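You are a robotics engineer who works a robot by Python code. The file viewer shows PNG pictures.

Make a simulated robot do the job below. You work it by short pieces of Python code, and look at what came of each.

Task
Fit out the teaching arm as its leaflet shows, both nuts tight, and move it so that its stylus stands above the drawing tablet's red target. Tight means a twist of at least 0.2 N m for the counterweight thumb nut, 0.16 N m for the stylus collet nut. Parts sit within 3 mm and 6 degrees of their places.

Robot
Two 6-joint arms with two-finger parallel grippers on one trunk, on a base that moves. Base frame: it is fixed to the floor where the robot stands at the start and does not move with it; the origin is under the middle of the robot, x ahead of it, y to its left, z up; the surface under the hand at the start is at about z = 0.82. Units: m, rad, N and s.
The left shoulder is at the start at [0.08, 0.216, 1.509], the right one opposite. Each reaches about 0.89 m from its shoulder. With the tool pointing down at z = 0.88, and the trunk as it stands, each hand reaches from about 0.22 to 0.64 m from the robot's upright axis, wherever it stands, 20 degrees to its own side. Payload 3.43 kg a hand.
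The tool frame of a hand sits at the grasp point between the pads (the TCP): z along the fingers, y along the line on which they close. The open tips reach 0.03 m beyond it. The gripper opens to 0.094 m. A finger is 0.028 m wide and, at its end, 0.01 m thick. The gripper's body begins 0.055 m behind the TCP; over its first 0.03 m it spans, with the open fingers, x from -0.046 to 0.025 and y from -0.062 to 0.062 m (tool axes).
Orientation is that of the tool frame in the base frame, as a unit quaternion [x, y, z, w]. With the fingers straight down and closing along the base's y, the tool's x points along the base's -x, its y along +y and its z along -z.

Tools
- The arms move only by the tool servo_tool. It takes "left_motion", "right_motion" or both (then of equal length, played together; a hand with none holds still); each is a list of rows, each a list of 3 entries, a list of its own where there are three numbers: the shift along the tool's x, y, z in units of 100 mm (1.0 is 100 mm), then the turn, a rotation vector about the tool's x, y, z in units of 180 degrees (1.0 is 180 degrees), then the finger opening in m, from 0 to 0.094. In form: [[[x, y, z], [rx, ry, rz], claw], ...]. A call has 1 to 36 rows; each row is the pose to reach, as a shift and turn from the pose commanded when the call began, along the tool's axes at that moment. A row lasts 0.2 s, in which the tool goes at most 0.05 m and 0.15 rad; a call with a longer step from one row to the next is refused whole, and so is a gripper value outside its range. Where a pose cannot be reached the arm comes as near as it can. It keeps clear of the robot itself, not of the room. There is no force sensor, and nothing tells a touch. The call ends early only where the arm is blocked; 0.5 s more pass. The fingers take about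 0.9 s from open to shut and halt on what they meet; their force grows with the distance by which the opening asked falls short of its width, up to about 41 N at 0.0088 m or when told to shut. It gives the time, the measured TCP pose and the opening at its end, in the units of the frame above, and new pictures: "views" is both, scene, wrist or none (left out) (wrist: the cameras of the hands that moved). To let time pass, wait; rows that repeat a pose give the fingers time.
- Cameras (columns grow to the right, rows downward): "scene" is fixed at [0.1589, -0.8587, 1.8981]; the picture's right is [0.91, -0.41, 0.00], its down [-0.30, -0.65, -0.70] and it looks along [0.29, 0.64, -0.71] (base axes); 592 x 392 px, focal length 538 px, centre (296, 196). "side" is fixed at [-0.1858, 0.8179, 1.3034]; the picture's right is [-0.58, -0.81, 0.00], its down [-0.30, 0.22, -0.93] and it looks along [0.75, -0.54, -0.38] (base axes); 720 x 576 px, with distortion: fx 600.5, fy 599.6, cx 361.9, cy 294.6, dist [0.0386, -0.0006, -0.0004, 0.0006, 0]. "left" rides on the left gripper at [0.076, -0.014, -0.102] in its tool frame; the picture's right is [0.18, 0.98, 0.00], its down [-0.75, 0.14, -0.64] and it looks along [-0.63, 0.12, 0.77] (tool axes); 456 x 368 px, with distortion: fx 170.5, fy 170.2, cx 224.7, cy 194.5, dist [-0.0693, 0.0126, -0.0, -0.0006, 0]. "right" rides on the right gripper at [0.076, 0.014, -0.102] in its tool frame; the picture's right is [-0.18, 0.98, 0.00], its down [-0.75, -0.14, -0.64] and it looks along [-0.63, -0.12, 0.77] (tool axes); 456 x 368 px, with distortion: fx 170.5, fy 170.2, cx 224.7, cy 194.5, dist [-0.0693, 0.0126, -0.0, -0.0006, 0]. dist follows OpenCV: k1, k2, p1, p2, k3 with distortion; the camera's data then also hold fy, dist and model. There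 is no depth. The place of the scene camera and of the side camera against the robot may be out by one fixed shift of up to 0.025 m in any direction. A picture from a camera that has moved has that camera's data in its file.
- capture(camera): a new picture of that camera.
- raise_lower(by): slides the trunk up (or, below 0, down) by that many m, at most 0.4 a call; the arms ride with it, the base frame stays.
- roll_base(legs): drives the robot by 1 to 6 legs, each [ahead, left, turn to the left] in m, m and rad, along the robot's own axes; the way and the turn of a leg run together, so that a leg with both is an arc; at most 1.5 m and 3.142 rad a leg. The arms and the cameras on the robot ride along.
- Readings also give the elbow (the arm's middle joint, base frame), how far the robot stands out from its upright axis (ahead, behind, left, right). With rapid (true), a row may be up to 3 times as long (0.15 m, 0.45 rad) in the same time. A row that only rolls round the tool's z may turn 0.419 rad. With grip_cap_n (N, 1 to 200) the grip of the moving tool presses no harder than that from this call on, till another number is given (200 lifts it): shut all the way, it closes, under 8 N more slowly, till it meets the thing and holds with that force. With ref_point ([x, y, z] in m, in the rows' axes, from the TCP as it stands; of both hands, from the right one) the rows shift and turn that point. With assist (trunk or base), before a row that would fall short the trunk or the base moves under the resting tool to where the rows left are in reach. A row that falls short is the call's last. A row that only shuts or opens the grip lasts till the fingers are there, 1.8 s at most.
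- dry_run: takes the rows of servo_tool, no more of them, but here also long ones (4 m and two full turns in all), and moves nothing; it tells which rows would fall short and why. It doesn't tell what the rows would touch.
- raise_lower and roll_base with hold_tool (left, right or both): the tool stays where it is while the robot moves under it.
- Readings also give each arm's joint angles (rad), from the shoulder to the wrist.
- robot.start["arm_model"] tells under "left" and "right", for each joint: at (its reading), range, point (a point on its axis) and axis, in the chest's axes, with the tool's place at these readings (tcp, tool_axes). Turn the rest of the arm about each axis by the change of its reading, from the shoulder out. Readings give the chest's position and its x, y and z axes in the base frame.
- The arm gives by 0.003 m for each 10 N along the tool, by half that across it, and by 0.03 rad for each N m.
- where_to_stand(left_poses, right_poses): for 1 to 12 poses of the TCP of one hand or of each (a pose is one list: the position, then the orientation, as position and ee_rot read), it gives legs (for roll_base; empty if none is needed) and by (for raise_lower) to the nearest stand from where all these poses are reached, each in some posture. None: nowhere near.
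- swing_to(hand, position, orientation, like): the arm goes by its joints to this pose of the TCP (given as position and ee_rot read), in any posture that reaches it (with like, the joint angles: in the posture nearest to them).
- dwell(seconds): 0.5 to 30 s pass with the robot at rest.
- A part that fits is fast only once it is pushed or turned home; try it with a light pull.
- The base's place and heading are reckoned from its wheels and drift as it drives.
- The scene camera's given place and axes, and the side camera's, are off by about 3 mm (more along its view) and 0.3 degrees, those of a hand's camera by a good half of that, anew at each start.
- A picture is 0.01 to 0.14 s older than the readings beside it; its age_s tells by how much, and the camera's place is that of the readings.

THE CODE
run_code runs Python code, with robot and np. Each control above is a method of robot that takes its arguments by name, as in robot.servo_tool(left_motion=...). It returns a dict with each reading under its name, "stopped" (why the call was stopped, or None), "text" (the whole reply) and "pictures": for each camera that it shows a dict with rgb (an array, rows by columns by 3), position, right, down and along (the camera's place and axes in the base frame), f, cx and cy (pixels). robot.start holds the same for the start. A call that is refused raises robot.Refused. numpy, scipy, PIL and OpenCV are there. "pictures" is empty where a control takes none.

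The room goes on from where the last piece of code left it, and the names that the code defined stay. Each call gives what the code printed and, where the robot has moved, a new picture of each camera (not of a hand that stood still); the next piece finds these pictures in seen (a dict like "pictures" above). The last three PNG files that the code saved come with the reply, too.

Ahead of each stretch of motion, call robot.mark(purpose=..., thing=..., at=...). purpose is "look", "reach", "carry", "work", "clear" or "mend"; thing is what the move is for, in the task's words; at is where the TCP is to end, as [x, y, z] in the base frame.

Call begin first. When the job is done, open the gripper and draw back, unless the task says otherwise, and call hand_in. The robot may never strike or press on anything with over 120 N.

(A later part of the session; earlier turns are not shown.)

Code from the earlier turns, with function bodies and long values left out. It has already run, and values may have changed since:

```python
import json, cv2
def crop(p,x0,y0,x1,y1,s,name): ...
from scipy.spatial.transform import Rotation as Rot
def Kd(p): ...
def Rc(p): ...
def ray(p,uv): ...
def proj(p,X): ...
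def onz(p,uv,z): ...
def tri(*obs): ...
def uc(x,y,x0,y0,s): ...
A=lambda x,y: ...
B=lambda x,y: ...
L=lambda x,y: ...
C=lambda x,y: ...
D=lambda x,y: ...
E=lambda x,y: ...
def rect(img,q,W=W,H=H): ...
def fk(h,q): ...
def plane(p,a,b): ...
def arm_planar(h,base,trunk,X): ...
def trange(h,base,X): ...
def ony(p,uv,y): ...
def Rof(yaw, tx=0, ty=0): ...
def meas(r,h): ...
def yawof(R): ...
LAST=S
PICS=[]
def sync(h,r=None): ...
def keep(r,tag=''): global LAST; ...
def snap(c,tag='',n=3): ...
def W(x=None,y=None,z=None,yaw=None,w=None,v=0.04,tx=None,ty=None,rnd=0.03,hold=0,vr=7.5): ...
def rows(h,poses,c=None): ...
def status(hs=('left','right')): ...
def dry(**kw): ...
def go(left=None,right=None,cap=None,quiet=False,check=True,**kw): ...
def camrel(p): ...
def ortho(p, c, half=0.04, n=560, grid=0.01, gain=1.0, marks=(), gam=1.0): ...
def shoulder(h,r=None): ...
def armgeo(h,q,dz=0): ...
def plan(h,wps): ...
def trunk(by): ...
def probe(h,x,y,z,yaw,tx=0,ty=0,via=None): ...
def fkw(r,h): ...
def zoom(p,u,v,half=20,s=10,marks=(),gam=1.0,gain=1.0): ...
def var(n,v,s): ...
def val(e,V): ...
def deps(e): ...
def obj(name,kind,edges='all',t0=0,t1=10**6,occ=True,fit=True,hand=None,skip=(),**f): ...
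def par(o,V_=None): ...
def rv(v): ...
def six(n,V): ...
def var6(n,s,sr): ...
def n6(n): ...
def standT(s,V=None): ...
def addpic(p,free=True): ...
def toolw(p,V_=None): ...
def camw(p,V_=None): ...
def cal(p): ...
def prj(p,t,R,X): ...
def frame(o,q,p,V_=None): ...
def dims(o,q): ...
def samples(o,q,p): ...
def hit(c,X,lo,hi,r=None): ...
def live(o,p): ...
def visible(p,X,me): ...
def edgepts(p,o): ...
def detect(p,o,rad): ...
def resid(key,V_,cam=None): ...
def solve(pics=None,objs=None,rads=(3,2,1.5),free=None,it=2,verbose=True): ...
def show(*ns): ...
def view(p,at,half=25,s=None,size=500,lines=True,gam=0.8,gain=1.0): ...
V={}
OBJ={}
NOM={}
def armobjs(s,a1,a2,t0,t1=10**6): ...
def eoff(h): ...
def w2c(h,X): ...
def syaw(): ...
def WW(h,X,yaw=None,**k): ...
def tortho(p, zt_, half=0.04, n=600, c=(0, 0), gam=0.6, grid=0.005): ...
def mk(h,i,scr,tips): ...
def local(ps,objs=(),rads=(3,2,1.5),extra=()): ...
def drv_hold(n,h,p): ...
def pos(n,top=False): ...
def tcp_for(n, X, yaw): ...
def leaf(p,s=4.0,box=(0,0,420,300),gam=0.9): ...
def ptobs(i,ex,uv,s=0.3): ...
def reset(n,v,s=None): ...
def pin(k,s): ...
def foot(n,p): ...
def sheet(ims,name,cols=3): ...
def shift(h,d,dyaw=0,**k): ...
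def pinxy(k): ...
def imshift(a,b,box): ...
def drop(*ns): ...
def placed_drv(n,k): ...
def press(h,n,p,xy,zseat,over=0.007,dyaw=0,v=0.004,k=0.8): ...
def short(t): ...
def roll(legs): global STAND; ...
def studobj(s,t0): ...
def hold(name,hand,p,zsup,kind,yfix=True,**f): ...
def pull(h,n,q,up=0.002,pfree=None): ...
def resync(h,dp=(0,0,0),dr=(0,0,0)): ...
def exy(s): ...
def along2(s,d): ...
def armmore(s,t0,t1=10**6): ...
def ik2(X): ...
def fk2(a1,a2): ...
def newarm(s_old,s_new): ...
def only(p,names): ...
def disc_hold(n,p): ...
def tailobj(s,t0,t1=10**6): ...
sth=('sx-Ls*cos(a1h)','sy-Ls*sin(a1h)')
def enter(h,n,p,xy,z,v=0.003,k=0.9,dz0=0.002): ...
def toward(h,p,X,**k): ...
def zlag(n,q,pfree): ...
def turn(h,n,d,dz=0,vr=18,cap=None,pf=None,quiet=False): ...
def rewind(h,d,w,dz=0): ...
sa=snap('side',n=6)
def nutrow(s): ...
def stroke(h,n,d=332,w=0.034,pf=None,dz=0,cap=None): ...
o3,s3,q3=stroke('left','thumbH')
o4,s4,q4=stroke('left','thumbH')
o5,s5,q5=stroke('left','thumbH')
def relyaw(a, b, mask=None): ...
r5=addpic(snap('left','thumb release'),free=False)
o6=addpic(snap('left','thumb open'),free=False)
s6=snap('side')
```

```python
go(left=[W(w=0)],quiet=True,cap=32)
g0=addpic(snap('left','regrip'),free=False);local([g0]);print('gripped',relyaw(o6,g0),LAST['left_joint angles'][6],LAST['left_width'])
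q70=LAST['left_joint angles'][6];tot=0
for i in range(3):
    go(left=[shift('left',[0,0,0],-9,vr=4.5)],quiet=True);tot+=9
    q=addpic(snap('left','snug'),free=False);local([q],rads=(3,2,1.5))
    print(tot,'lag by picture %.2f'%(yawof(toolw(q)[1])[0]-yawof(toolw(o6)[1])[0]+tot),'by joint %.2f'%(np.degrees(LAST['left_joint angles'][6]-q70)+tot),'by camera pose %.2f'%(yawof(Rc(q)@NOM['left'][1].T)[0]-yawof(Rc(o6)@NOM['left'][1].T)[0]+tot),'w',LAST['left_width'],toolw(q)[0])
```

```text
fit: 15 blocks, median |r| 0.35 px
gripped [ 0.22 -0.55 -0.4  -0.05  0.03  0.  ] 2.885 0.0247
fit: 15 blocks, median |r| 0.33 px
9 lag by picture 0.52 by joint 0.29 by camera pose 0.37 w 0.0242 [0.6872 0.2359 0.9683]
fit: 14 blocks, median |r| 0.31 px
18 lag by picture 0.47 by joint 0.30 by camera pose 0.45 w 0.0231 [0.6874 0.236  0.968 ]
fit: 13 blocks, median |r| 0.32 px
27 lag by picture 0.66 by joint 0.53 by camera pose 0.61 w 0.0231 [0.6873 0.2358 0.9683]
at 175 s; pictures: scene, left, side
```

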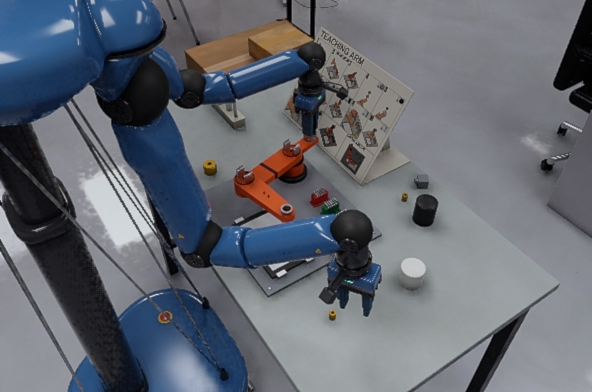

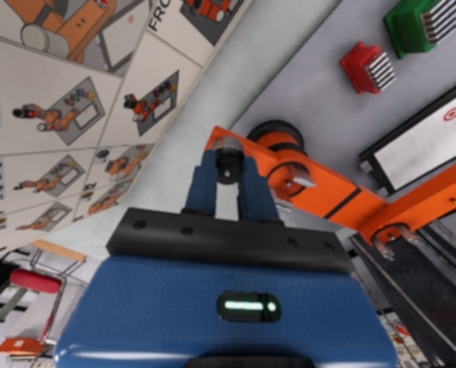

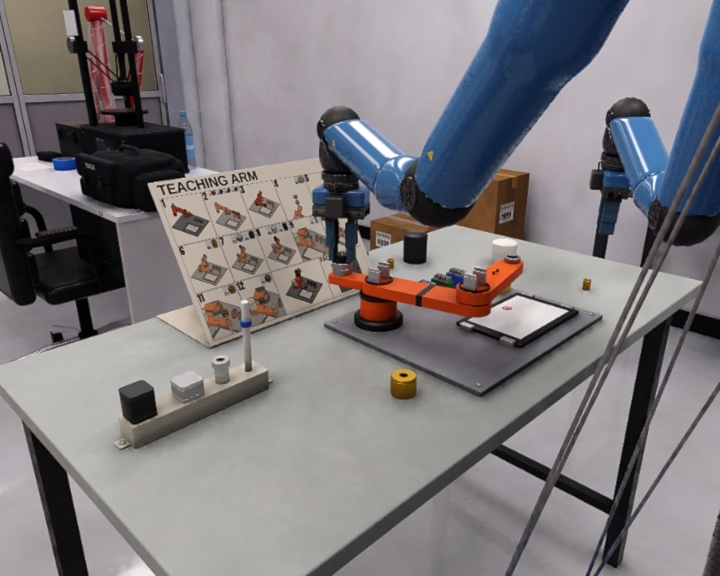

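```python
for i in range(2):
    go(left=[shift('left',[0,0,0],-9,vr=4.5)],quiet=True);tot+=9
    q=addpic(snap('left','snug'),free=False);local([q],rads=(3,2,1.5))
    print(tot,'lag by picture %.2f'%(yawof(toolw(q)[1])[0]-yawof(toolw(o6)[1])[0]+tot),'by joint %.2f'%(np.degrees(LAST['left_joint angles'][6]-q70)+tot),'by camera pose %.2f'%(yawof(Rc(q)@NOM['left'][1].T)[0]-yawof(Rc(o6)@NOM['left'][1].T)[0]+tot),'w',LAST['left_width'],toolw(q)[0])
robot.mark(purpose='clear',thing='counterweight thumb nut',at=[0.687,0.236,1.01])
a7=LAST['left_joint angles'][6]
go(left=[W(w=0.05)],quiet=True,cap=200);r=addpic(snap('left','thumb release'),free=False);local([r])
print('spring-back',relyaw(q,r),np.degrees(LAST['left_joint angles'][6]-a7))
```

```text
fit: 12 blocks, median |r| 0.32 px
36 lag by picture 0.61 by joint 0.48 by camera pose 0.59 w 0.0231 [0.6873 0.2358 0.9684]
fit: 11 blocks, median |r| 0.24 px
45 lag by picture 1.06 by joint 0.88 by camera pose 0.95 w 0.0231 [0.6874 0.236  0.9681]
fit: 10 blocks, median |r| 0.30 px
spring-back [ 0.17  1.27 -0.45  0.15  0.39 -0.87] -1.0886198107485714
at 177 s; pictures: scene, left, side
```

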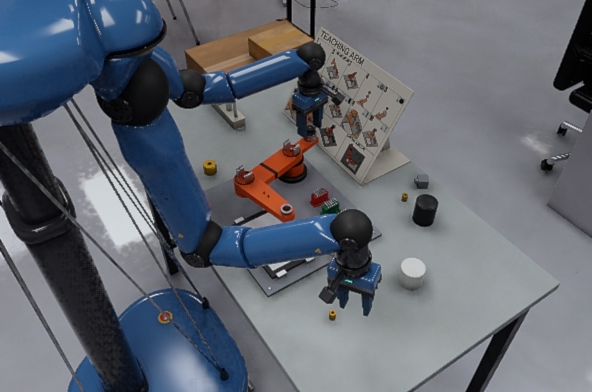

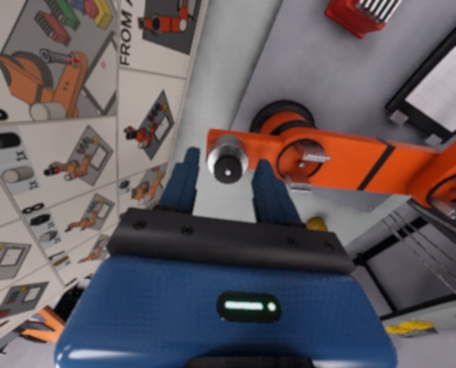

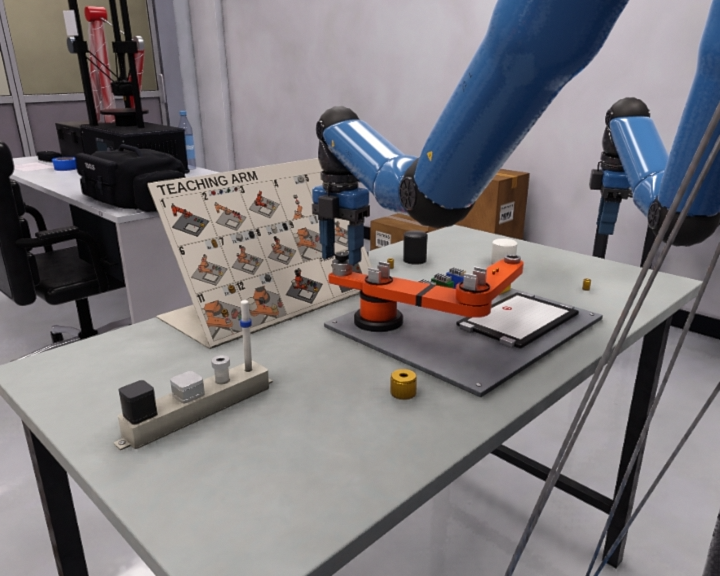

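```python
obj('thumbP','cyl',edges='t',t0=len(PICS),x=sth[0],y=sth[1],z0='tz+2*wh',h=(0.0125,0.002),r='thumb_r');OBJ['studh']['fit']=True
X=pos('cN');print(X,pos('cF'))
go(left=[W(z=1.02,v=0.025,rnd=0.02),W(0.64,0.55,1.07,60,rnd=0.08),W(0.60,0.75,1.11,20,w=0.06)],quiet=True)
robot.mark(purpose='reach',thing='near shaft coupling',at=[X[0],X[1],0.86])
go(right=[WW('right',[X[0],X[1],0.92],100,w=0.036,rnd=0.02,v=0.03),WW('right',[X[0],X[1],0.885],100,v=0.02)])
obj('cNh','cyl',edges='t',occ=False,x='cN_x',y='cN_y',z0='zt+ch',h=0,r=(0.003,0.001),skip={0,1})
p=addpic(snap('right','cN hover'));local([p],['cN','cNh'],extra=['cr','ch']);show('cN','cNh')
def orot(p,c,ang,half=0.035,n=560,gam=0.8):
    # top view in axes turned by ang (deg) about c; labels are mm from c
    R=Rot.from_euler('z',ang,degrees=True).as_matrix();t,Rr=camw(p);q=dict(p);Rr=R.T@Rr
    q.update(position=R.T@(t-[c[0],c[1],0]),right=Rr[:,0],down=Rr[:,1],along=Rr[:,2]);return ortho(q,(0,0,c[2]),half,n,grid=0.005,gam=gam)
a1=np.degrees(V['a1h']);Sh=np.array([V['sx'],V['sy']])
sheet([orot(PICS[i],(*Sh,V['z1']+0.022),a1) for i in(53,55,63,77,58,r['id'])],'a.png')
sheet([view(p,'cN',half=25,s=16),zoom(snap('side',n=6),378,272,20,20)],'b.png')
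```

```text
[ 0.5043 -0.2712  0.8184] [ 0.8597 -0.0184  0.8184]
right at [ 0.5051 -0.2701  0.8849] yaw,tilt [99.82 -0.26  0.22] err mm/deg [-0.56  0.44 -0.23 -0.23 -0.26  0.22] w 0.0364 q [0.71, -0.028, 0.0, 1.854, -0.005, -1.826, -2.293]
t 183.9 trunk [-0.74, 0.1] chest [0.0994, 0.1106, 1.409] stopped None
fit: 24 blocks, median |r| 0.26 px
cN x=504.4(0.1) y=-271.3(0.1) z0=818.4(0.4) h=20.7(0.2) r=7.7(0.0) views [38, 79, 84, 88, 91, 94, 95, 105]
cNh x=504.4(0.1) y=-271.3(0.1) z0=839.2 h=0.0 r=3.5(0.1) views [105]
at 184 s; pictures: scene, right, left, side, a.png, b.png
```

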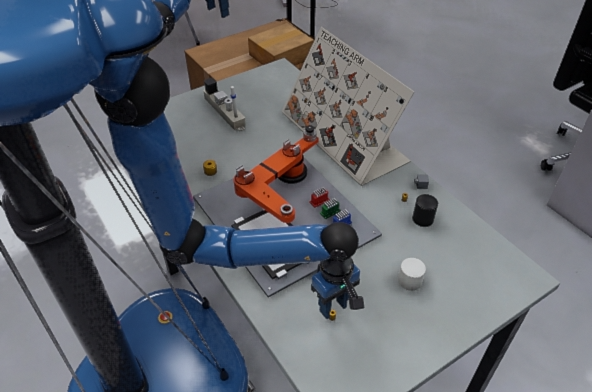

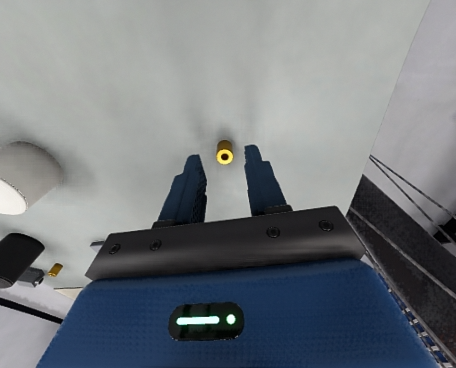

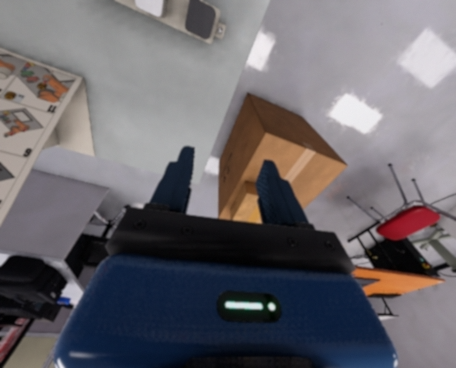

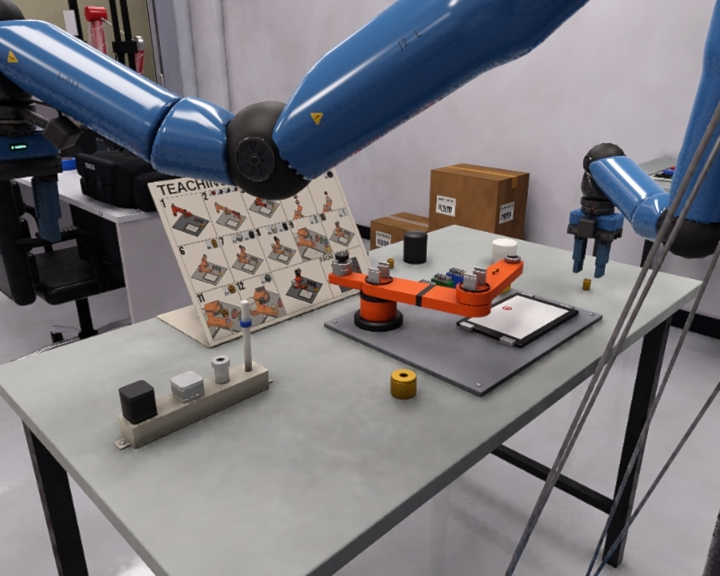

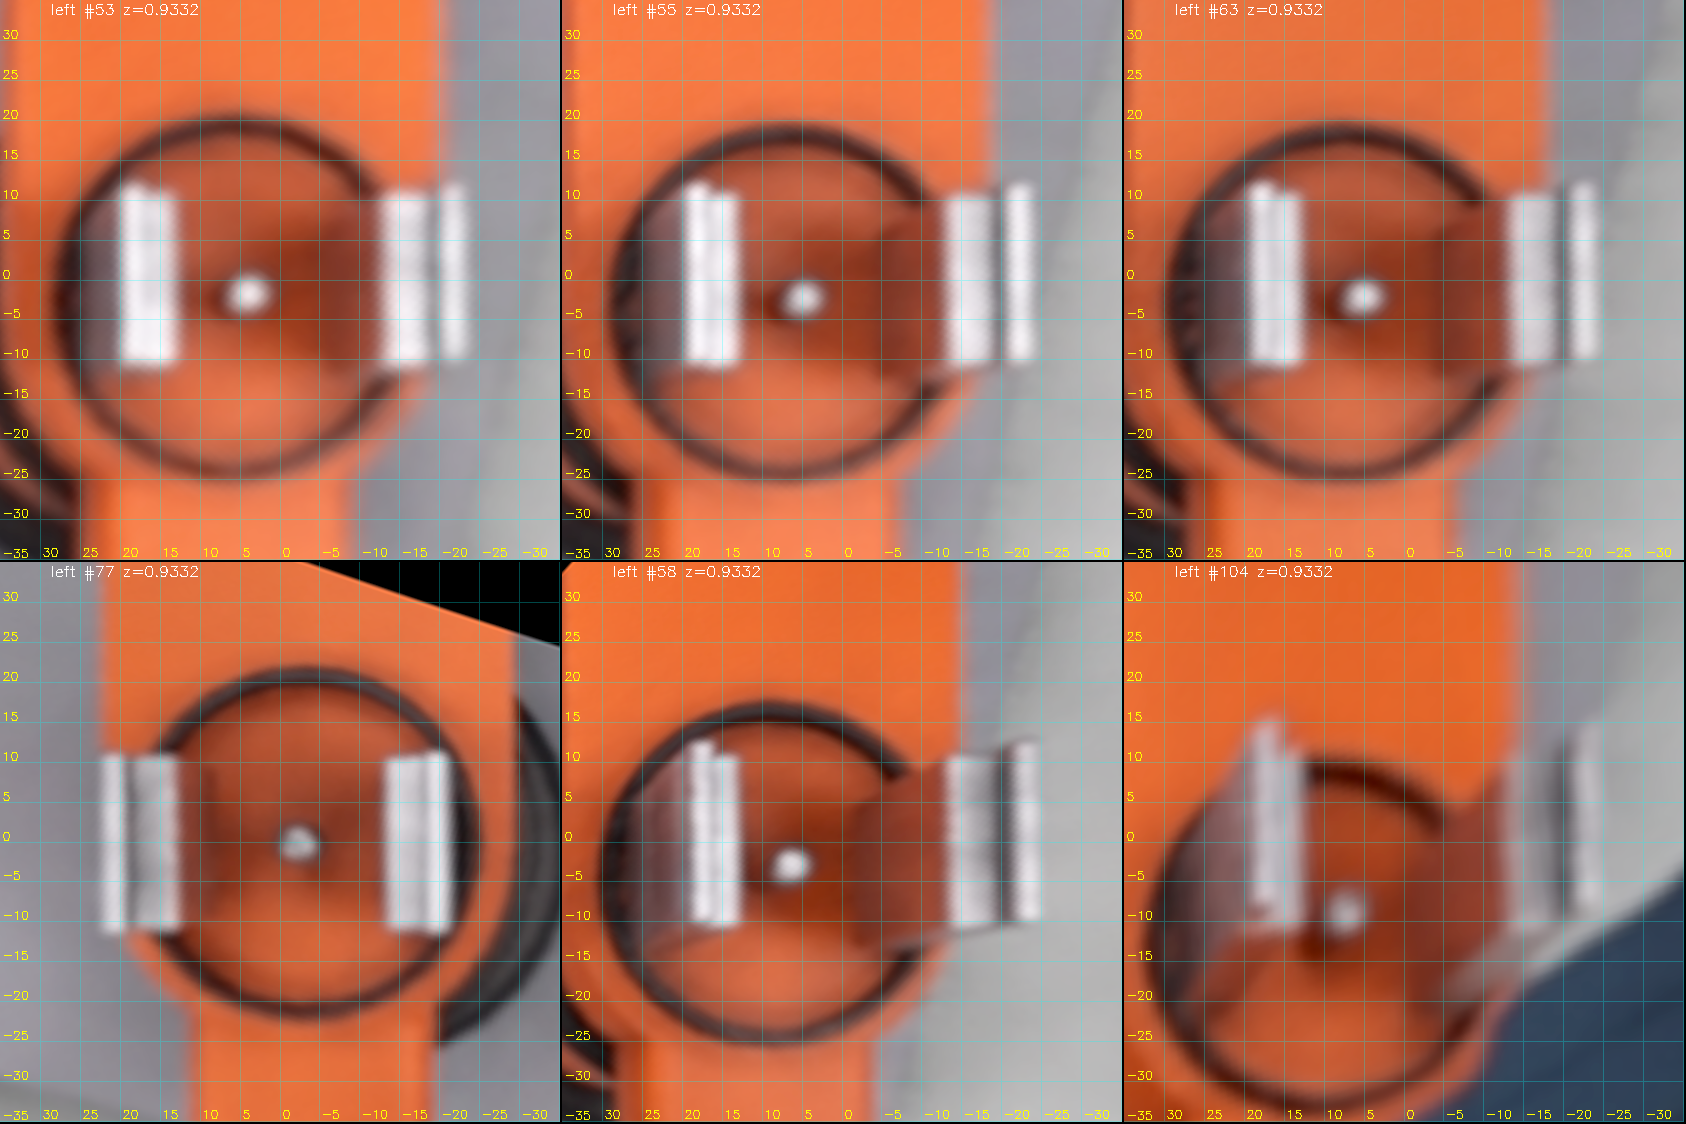

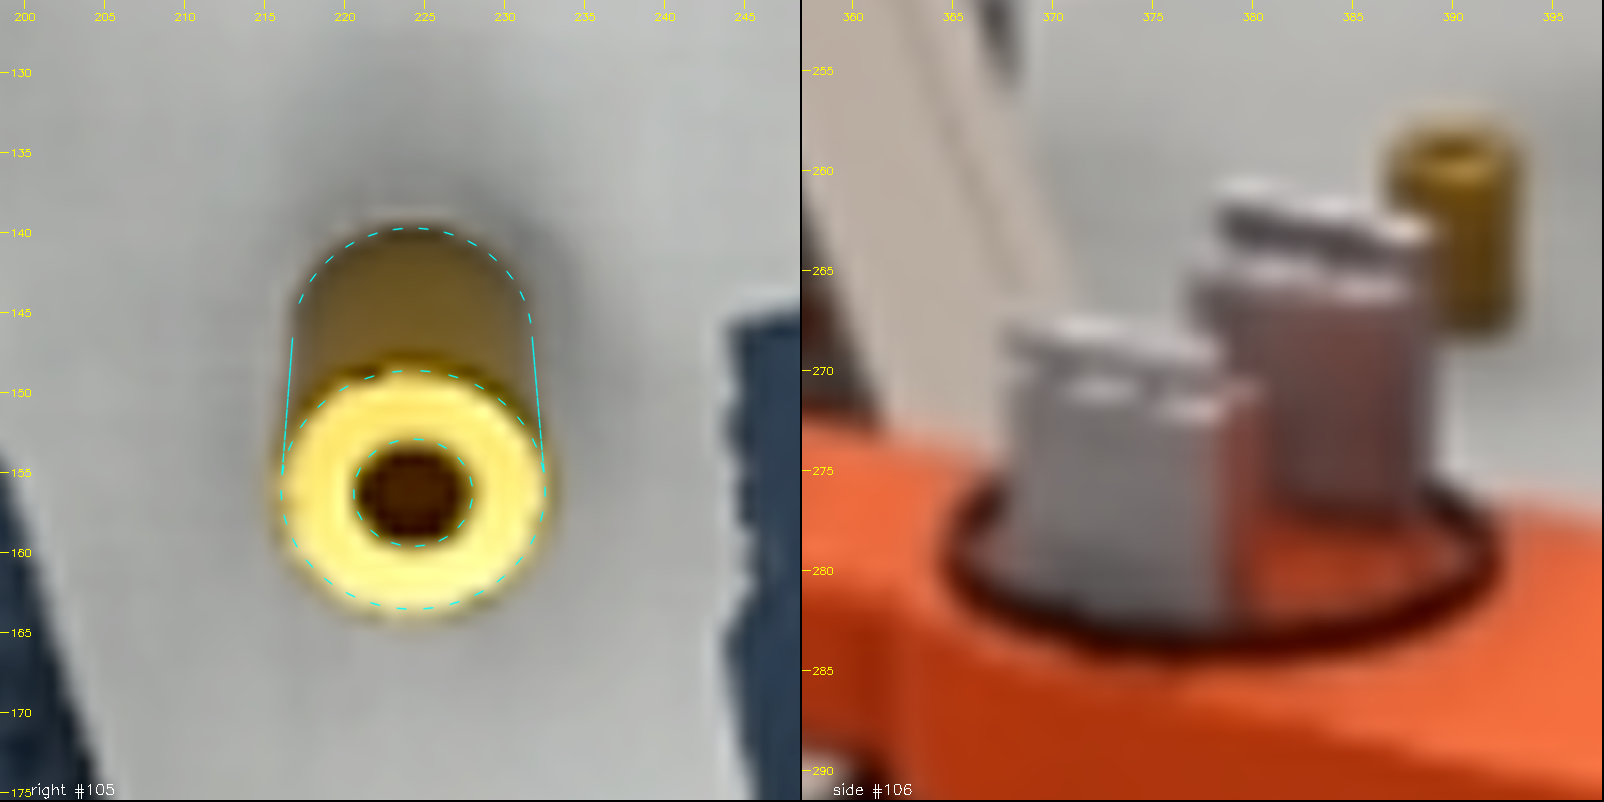

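```python
def newarm(s_old,s_new,t=None):
    t=len(PICS) if t is None else t
    for n in [k+s_old for k in('link1','tail','link2','ring','stud','sring','ering','sshaft','eshaft','sbA','sbB','ebA','ebB','w2P','thumbP') if k+s_old in OBJ]:OBJ[n]['t1']=min(t,OBJ[n]['t1'])
    armobjs(s_new,np.degrees(V['a1'+s_old]),np.degrees(V['a2'+s_old]),t);armmore(s_new,t);tailobj(s_new,t);s=s_new;e=exy(s)
    st=('sx-Ls*cos(a1%s)'%s,'sy-Ls*sin(a1%s)'%s)
    obj('w2P'+s,'cyl',edges='t',t0=t,x=st[0],y=st[1],z0='tz',h='2*wh',r='wr');obj('thumbP'+s,'cyl',edges='t',t0=t,x=st[0],y=st[1],z0='tz+2*wh',h='thumbP_h',r='thumb_r')
    obj('sshaft'+s,'cyl',edges='t',t0=t,x='sx',y='sy',z0='z1',h='shh',r='shr');obj('eshaft'+s,'cyl',edges='t',t0=t,x=e[0],y=e[1],z0='z2',h='shh',r='shr')
    for n,k in(('A',1),('B',-1)):
        obj('sb'+n+s,'box',fit=False,t0=t,x='sx-%d*0.0168*sin(a1%s)'%(k,s),y='sy+%d*0.0168*cos(a1%s)'%(k,s),z0='z1',h=0.0255,lx=0.022,ly=0.0076,a='a1'+s)
        obj('eb'+n+s,'box',fit=False,t0=t,x=e[0]+'+%d*0.0168*cos(a2%s)'%(k,s),y=e[1]+'+%d*0.0168*sin(a2%s)'%(k,s),z0='z2',h=0.0255,lx=0.0076,ly=0.022,a='a2'+s)
var('shr',0.0026,0.0003)
ARM='i';newarm('h','i',105)
for n in('w2P','thumbP'):OBJ[n]['t1']=105
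ps=addpic(PICS[106]);only(ps,['flange','sringi','eringi','ringi','w2Pi','thumbPi','taili','cnut','paper','target','ybox','capP','bcov','plate'])
solve(pics=[106],free=lambda n:n in('a1i','a2i','thumbP_h'));print(np.degrees([V['a1i'],V['a2i']]),(pos('ringi')-pos('target'))[:2]*1000)
X=pos('cN',True);go(right=[toward('right',p,[X[0],X[1],X[2]+0.026],v=0.008)],quiet=True)
go(right=[W(w=0)])
p0=addpic(snap('right','cN shut'),free=False)
def cpl_hold(n,p0):
    for k in(n,n+'h'):OBJ[k]['t1']=p0['id']
    hold(n+'H','right',p0,'zt','cyl',r='cr',h='ch',yfix=False)
    obj(n+'Hh','cyl',edges='t',hand='right',occ=False,t0=p0['id'],x=n+'H_x',y=n+'H_y',z0=n+'H_z0+ch',h=0,r='cNh_r')
    local([p0],[n+'H']);show(n+'H')
cpl_hold('cN',p0)
El=pos('eshafti',True);X=tcp_for('cNH',El+[0,0,0.04],109);print(X)
robot.mark(purpose='carry',thing='near shaft coupling',at=[X[0],X[1],0.985])
trunk(0.10)
go(right=[W(0.495,-0.2,1.015,102,rnd=0.05,v=0.03),WW('right',X,109)])
p=addpic(snap('right','cN over elbow'));solve(pics=[p['id']],free=lambda n:n in n6('p%d'%p['id'])+['a1i','a2i','cNH_x','cNH_y'])
print(np.degrees([V['a1i'],V['a2i']]),(pos('ringi')-pos('target'))[:2]*1000,foot('cNH',p),pos('eshafti',True));show('cNH')
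sheet([view(p,(228,120),half=110,s=4),view(p,(225,150),half=35,s=12)],'a.png')
```

```text
fit: 5 blocks, median |r| 0.33 px
[203.4926 288.5892] [-2.2125  1.3132]
right at [ 0.5056 -0.271   0.8659] yaw,tilt [99.82 -0.25  0.06] err mm/deg [ 0.09 -0.55  0.29 -0.23 -0.25  0.06] w 0.0145 q [0.71, -0.033, 0.0, 1.798, -0.005, -1.766, -2.293]
t 185.9 trunk [-0.74, 0.1] chest [0.0994, 0.1107, 1.4089] stopped None
fit: 4 blocks, median |r| 0.21 px
cNH z0=-47.0(0.4) r=7.7(0.0) h=20.7(0.2) x=0.7(0.3) y=-0.4(0.1) views [107]
[0.4503 0.1324 1.0277]
left at [0.601  0.7496 1.2091] yaw,tilt [20.06  3.07 -3.53] err mm/deg [ 1.   -0.4  -0.9   0.06 -0.12 -0.01] w 0.0591 q [0.576, 0.864, 0.0, 1.182, 0.002, -1.965, -0.386]
right at [ 0.5051 -0.2692  0.9651] yaw,tilt [99.82 -0.26  0.22] err mm/deg [-0.41  1.25 -0.51 -0.23 -0.26  0.22] w 0.0145 q [0.71, -0.035, 0.0, 1.805, -0.005, -1.77, -2.293]
t 187.7 trunk [-0.84, 0.0] chest [0.0993, 0.1106, 1.5077] stopped None
right at [0.4504 0.1316 1.0287] yaw,tilt [108.96   0.32   0.05] err mm/deg [-0.76 -1.48  0.73 -0.09 -0.02  0.42] w 0.0145 q [-0.588, -0.054, 0.0, 2.025, 0.003, -1.967, -1.15]
t 190.8 trunk [-0.84, 0.0] chest [0.0991, 0.1109, 1.5077] stopped None
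fit: 23 blocks, median |r| 0.24 px
[203.6721 288.6686] [-1.7767  0.8677] (array([0.4506, 0.1321, 0.9829]), np.float64(108.90371055979611)) [0.4507 0.1327 0.9408]
cNH z0=-47.0(0.4) r=7.7(0.0) h=20.7(0.2) x=0.7(0.1) y=-0.4(0.1) views [107, 108]
at 191 s; pictures: scene, right, left, side, a.png
```

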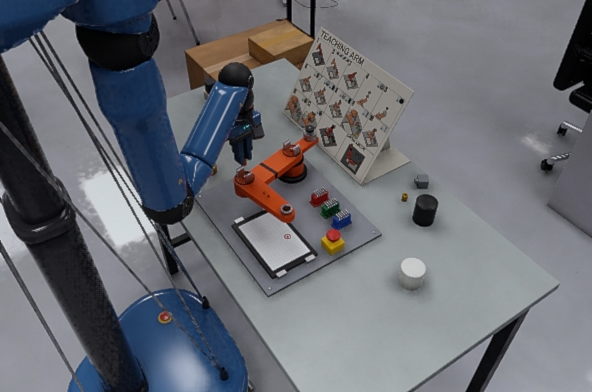

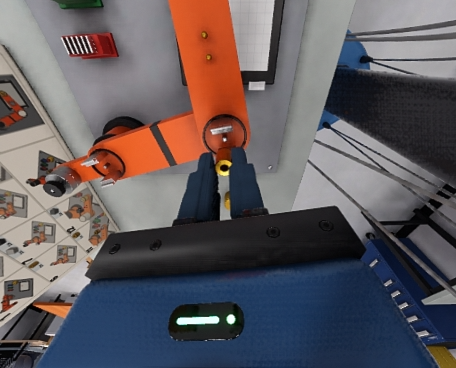

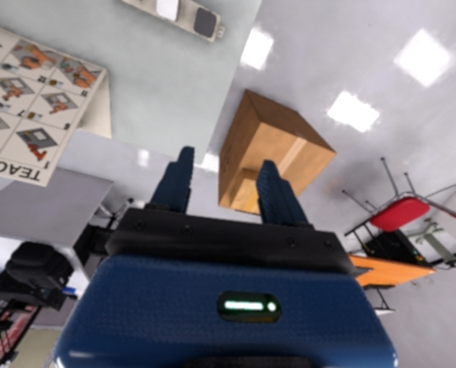

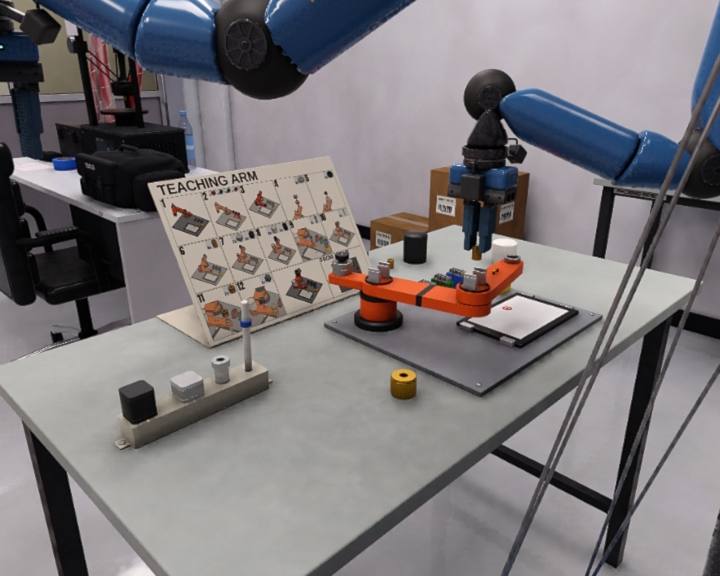

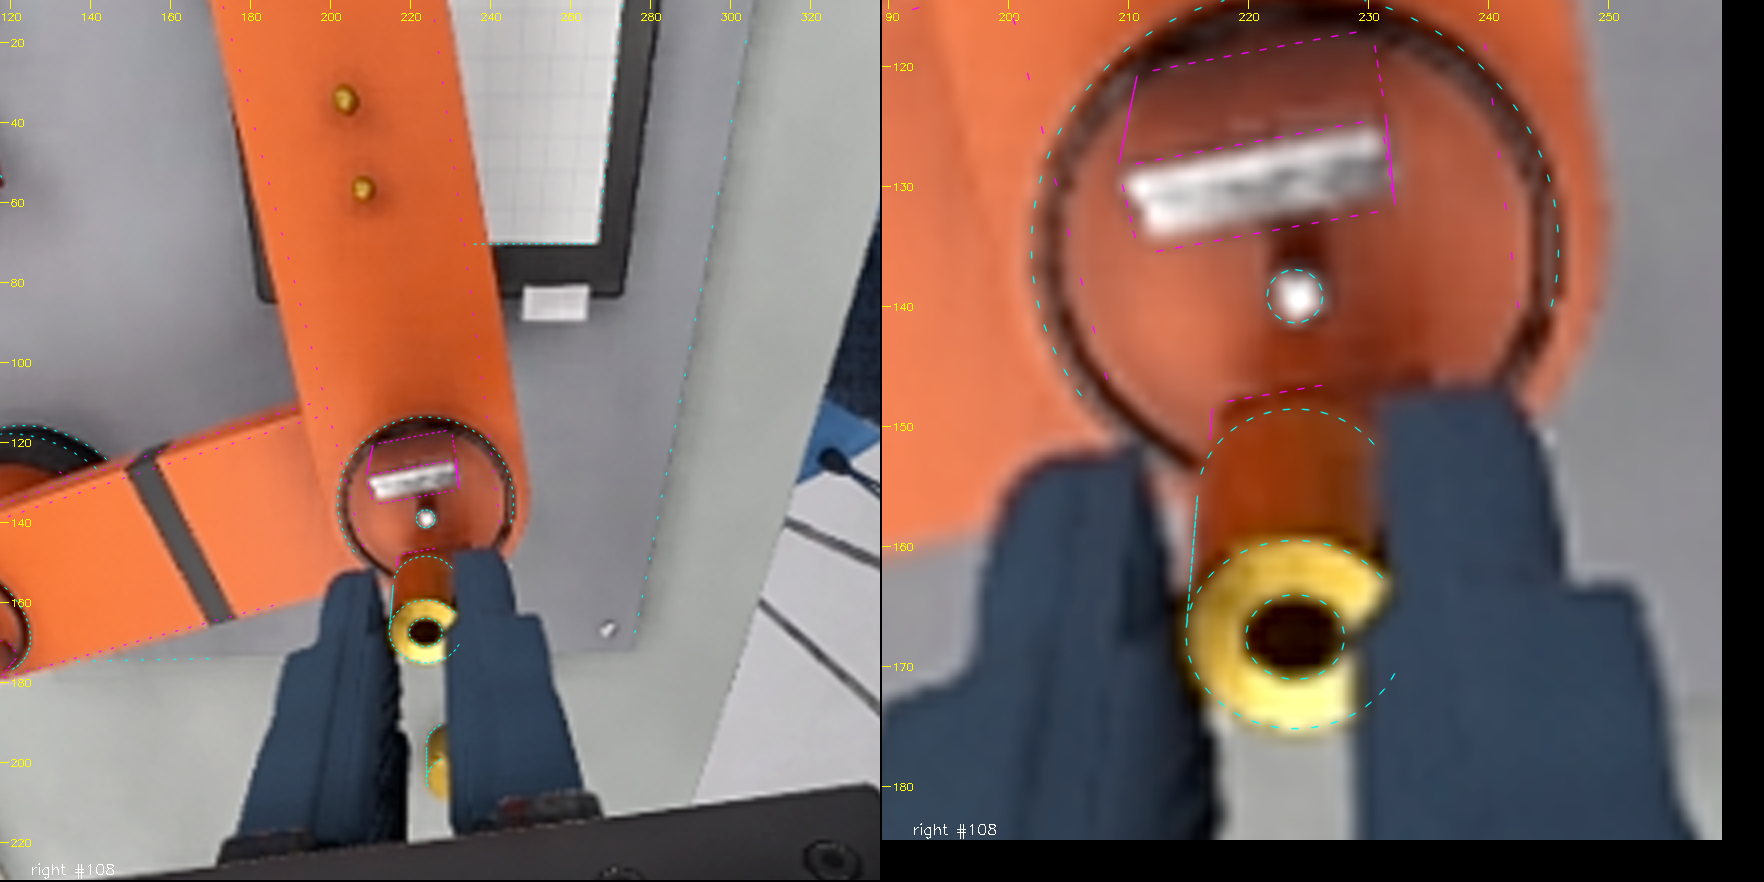

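```python
ptobs(108,along2('i','cpd+cps')+('z2+cph',),np.array([203.6,34.3]),0.5);ptobs(108,along2('i','cpd-cps')+('z2+cph',),np.array([208.3,56.7]),0.5)
ptobs(108,exy('i')+('z2+shh',),np.array([224.1,139.3]),0.3)
solve(rads=(1.5,1.2));show('z2','shh','cNH','Hright','eshafti');print((pos('ringi')-pos('target'))[:2]*1000)
El=pos('eshafti',True);f,a=foot('cNH',p);print(f,El)
go(right=[shift('right',[*(El[:2]-f[:2]),El[2]+0.002-f[2]],v=0.012)],quiet=True)
p=addpic(snap('right','cN near'));local([p]);f,a=foot('cNH',p);print(f,(El[:2]-f[:2])*1000,toolw(p)[0],yawof(toolw(p)[1]))
sheet([view(p,(225,155),half=35,s=10),view(snap('side',n=5),(475,270),half=25,s=14,lines=False)],'a.png')
```

```text
fit: 884 blocks, median |r| 0.24 px
z2 932.51(0.40)
shh 8.47(0.29)
cNH z0=-46.9(0.6) r=7.6(0.1) h=21.1(0.2) x=0.5(0.3) y=-0.5(0.1) views [107, 108]
Hright [-2.35 -0.1   3.91] [ 0.   -0.19 -0.08] sd [0.2 0.1 0.4]
eshafti x=450.3 y=132.7 z0=932.5(0.4) h=8.5(0.3) r=1.9(0.1) views [108]
[-1.7774  0.7713]
[0.4505 0.1319 0.9828] [0.4503 0.1327 0.941 ]
fit: 14 blocks, median |r| 0.19 px
[0.4509 0.1333 0.9431] [-0.5835 -0.5622] [0.4506 0.1325 0.9899] [108.941    0.2333   0.0168]
at 192 s; pictures: scene, right, side, a.png
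```

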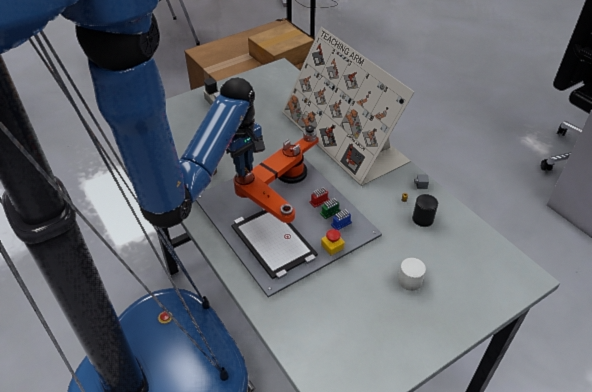

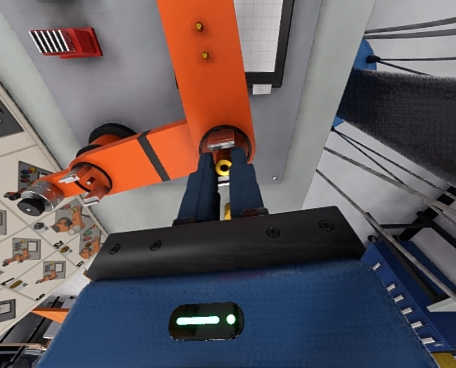

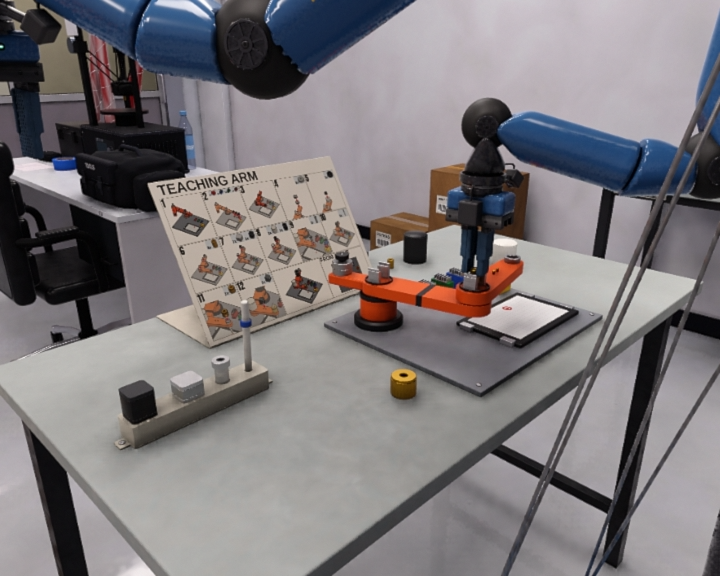

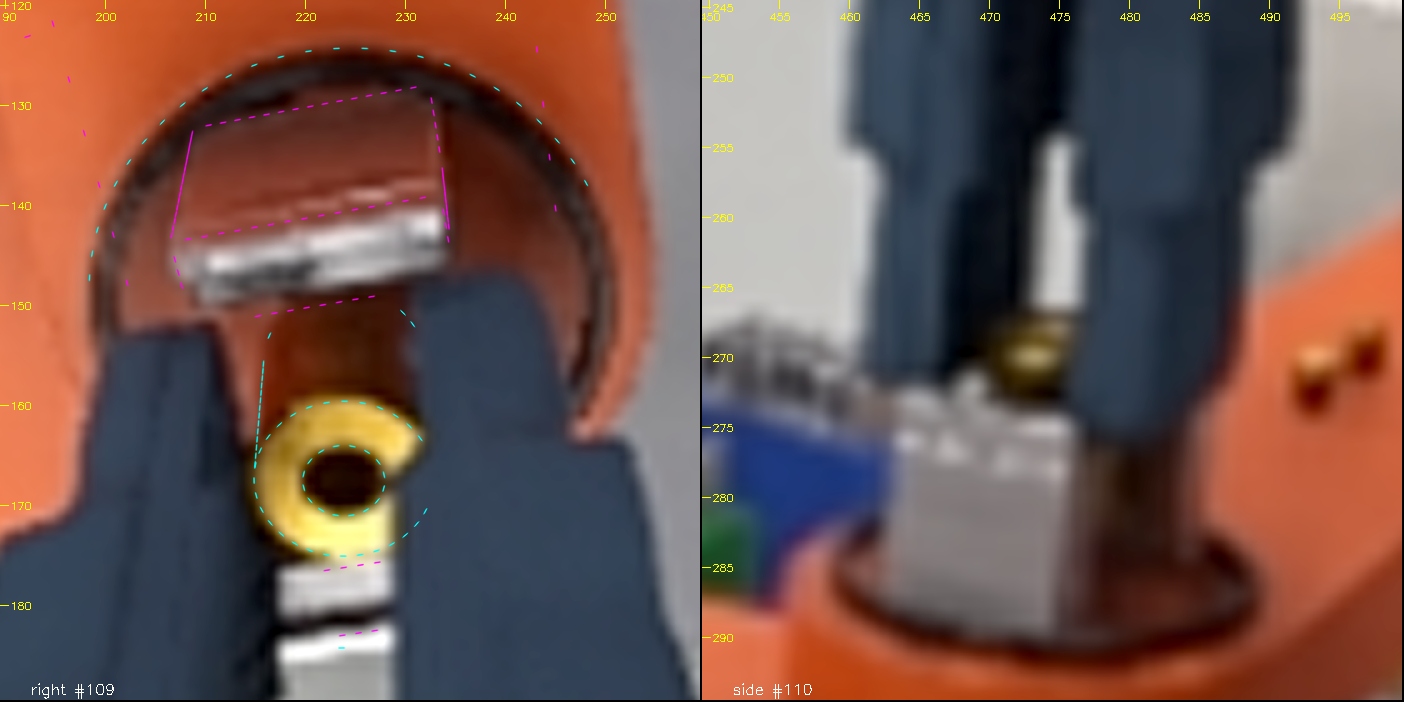

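```python
robot.mark(purpose='work',thing='coupling onto the elbow shaft',at=[0.4503,0.1327,0.982])
pfree=p
q,lag=enter('right','cNH',p,El[:2],0.9352,v=0.002,dz0=0.001);status(['right']);print(toolw(q)[0],imshift(p,q,(215,160,231,175)))
sheet([view(q,(225,155),half=35,s=10),view(snap('side',n=5),(475,270),half=25,s=14,lines=False)],'a.png')
```

```text
fit: 14 blocks, median |r| 0.22 px
entered foot [0.4503 0.1329 0.9419] off [ 0.0018 -0.1691] lag mm 6.7
right at [0.4506 0.1337 0.9873] yaw,tilt [108.8    0.03  -0.16] err mm/deg [ 0.19  0.34  7.04 -0.24 -0.31  0.21] w 0.0145 q [-0.593, -0.073, 0.0, 1.913, 0.0, -1.838, -1.145]
t 193.6 trunk [-0.84, 0.0] chest [0.0984, 0.1088, 1.5079] stopped None
[0.4499 0.1322 0.9887] (array([-0.01,  0.03]), 0.997)
at 194 s; pictures: scene, side, a.png
```

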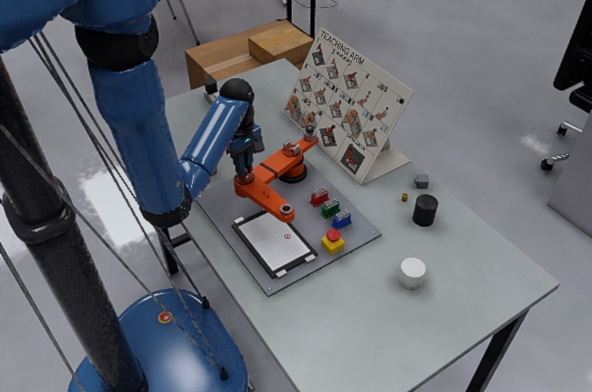

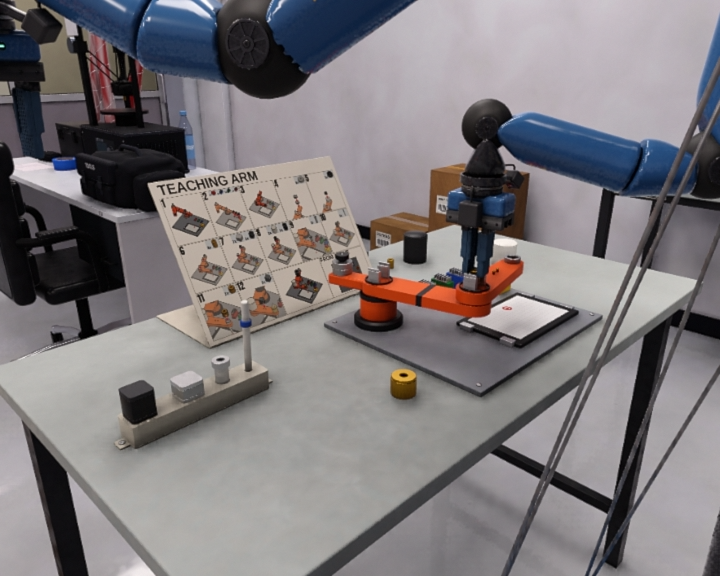

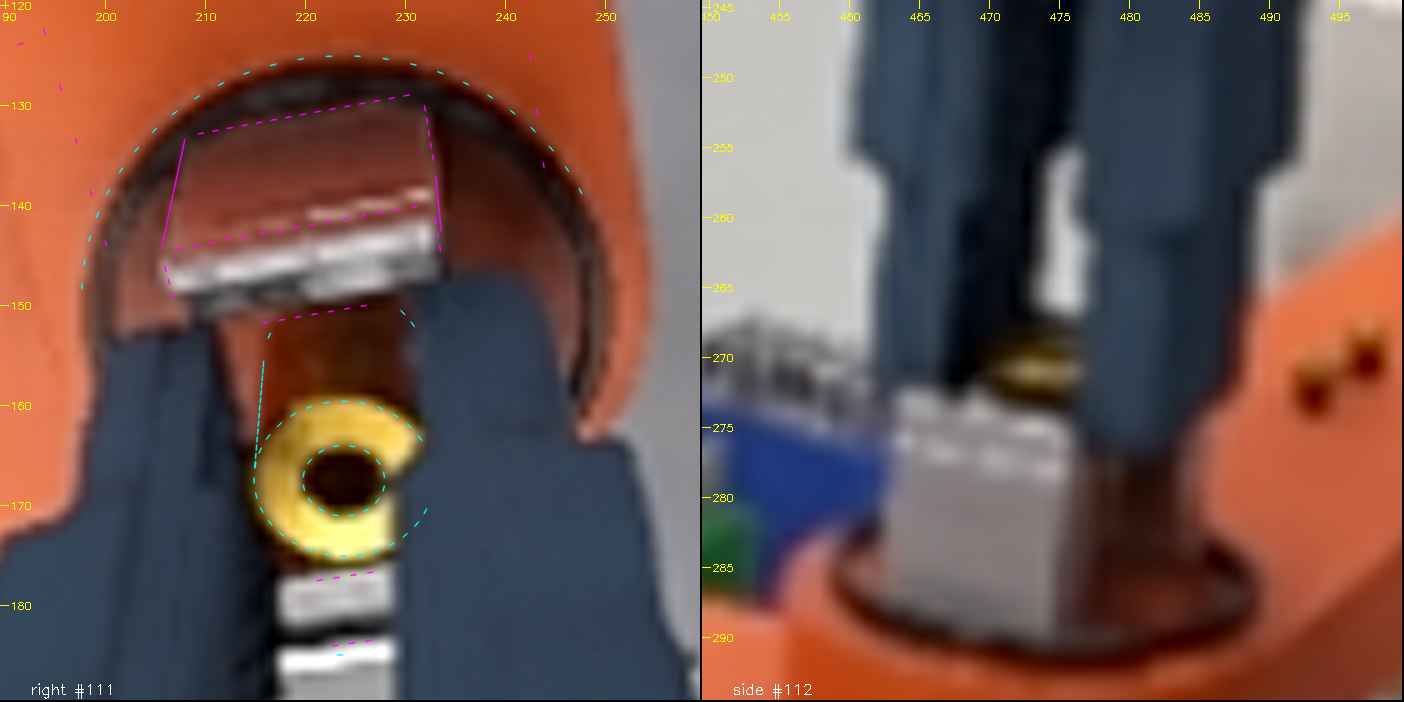

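```python
a2=np.degrees(V['a2i']);Ec=pos('eshafti')[:2]
sheet([orot(PICS[i],(*Ec,V['z2']+h_),a2,half=0.028) for h_ in(0.022,0.027) for i in(108,109,111)],'a.png')
t,R=toolw(q)
for s in(-1,1):
    X=t+R@[V['fx'],s*(q['w']/2+V['fd']),V['fz']];print(X,prj(q,*camw(q),X[None]))
show('fx','fz')
sheet([zoom(PICS[1],301,287,20,20),zoom(PICS[106],475,277,20,20)],'b.png')
```

```text
[0.4617 0.1214 0.9588] [[212.0416 151.2951]]
[0.4474 0.1165 0.9587] [[230.3286 148.1034]]
fx 14.04(0.30)
fz 29.97(0.44)
at 194 s; pictures: a.png, b.png
```

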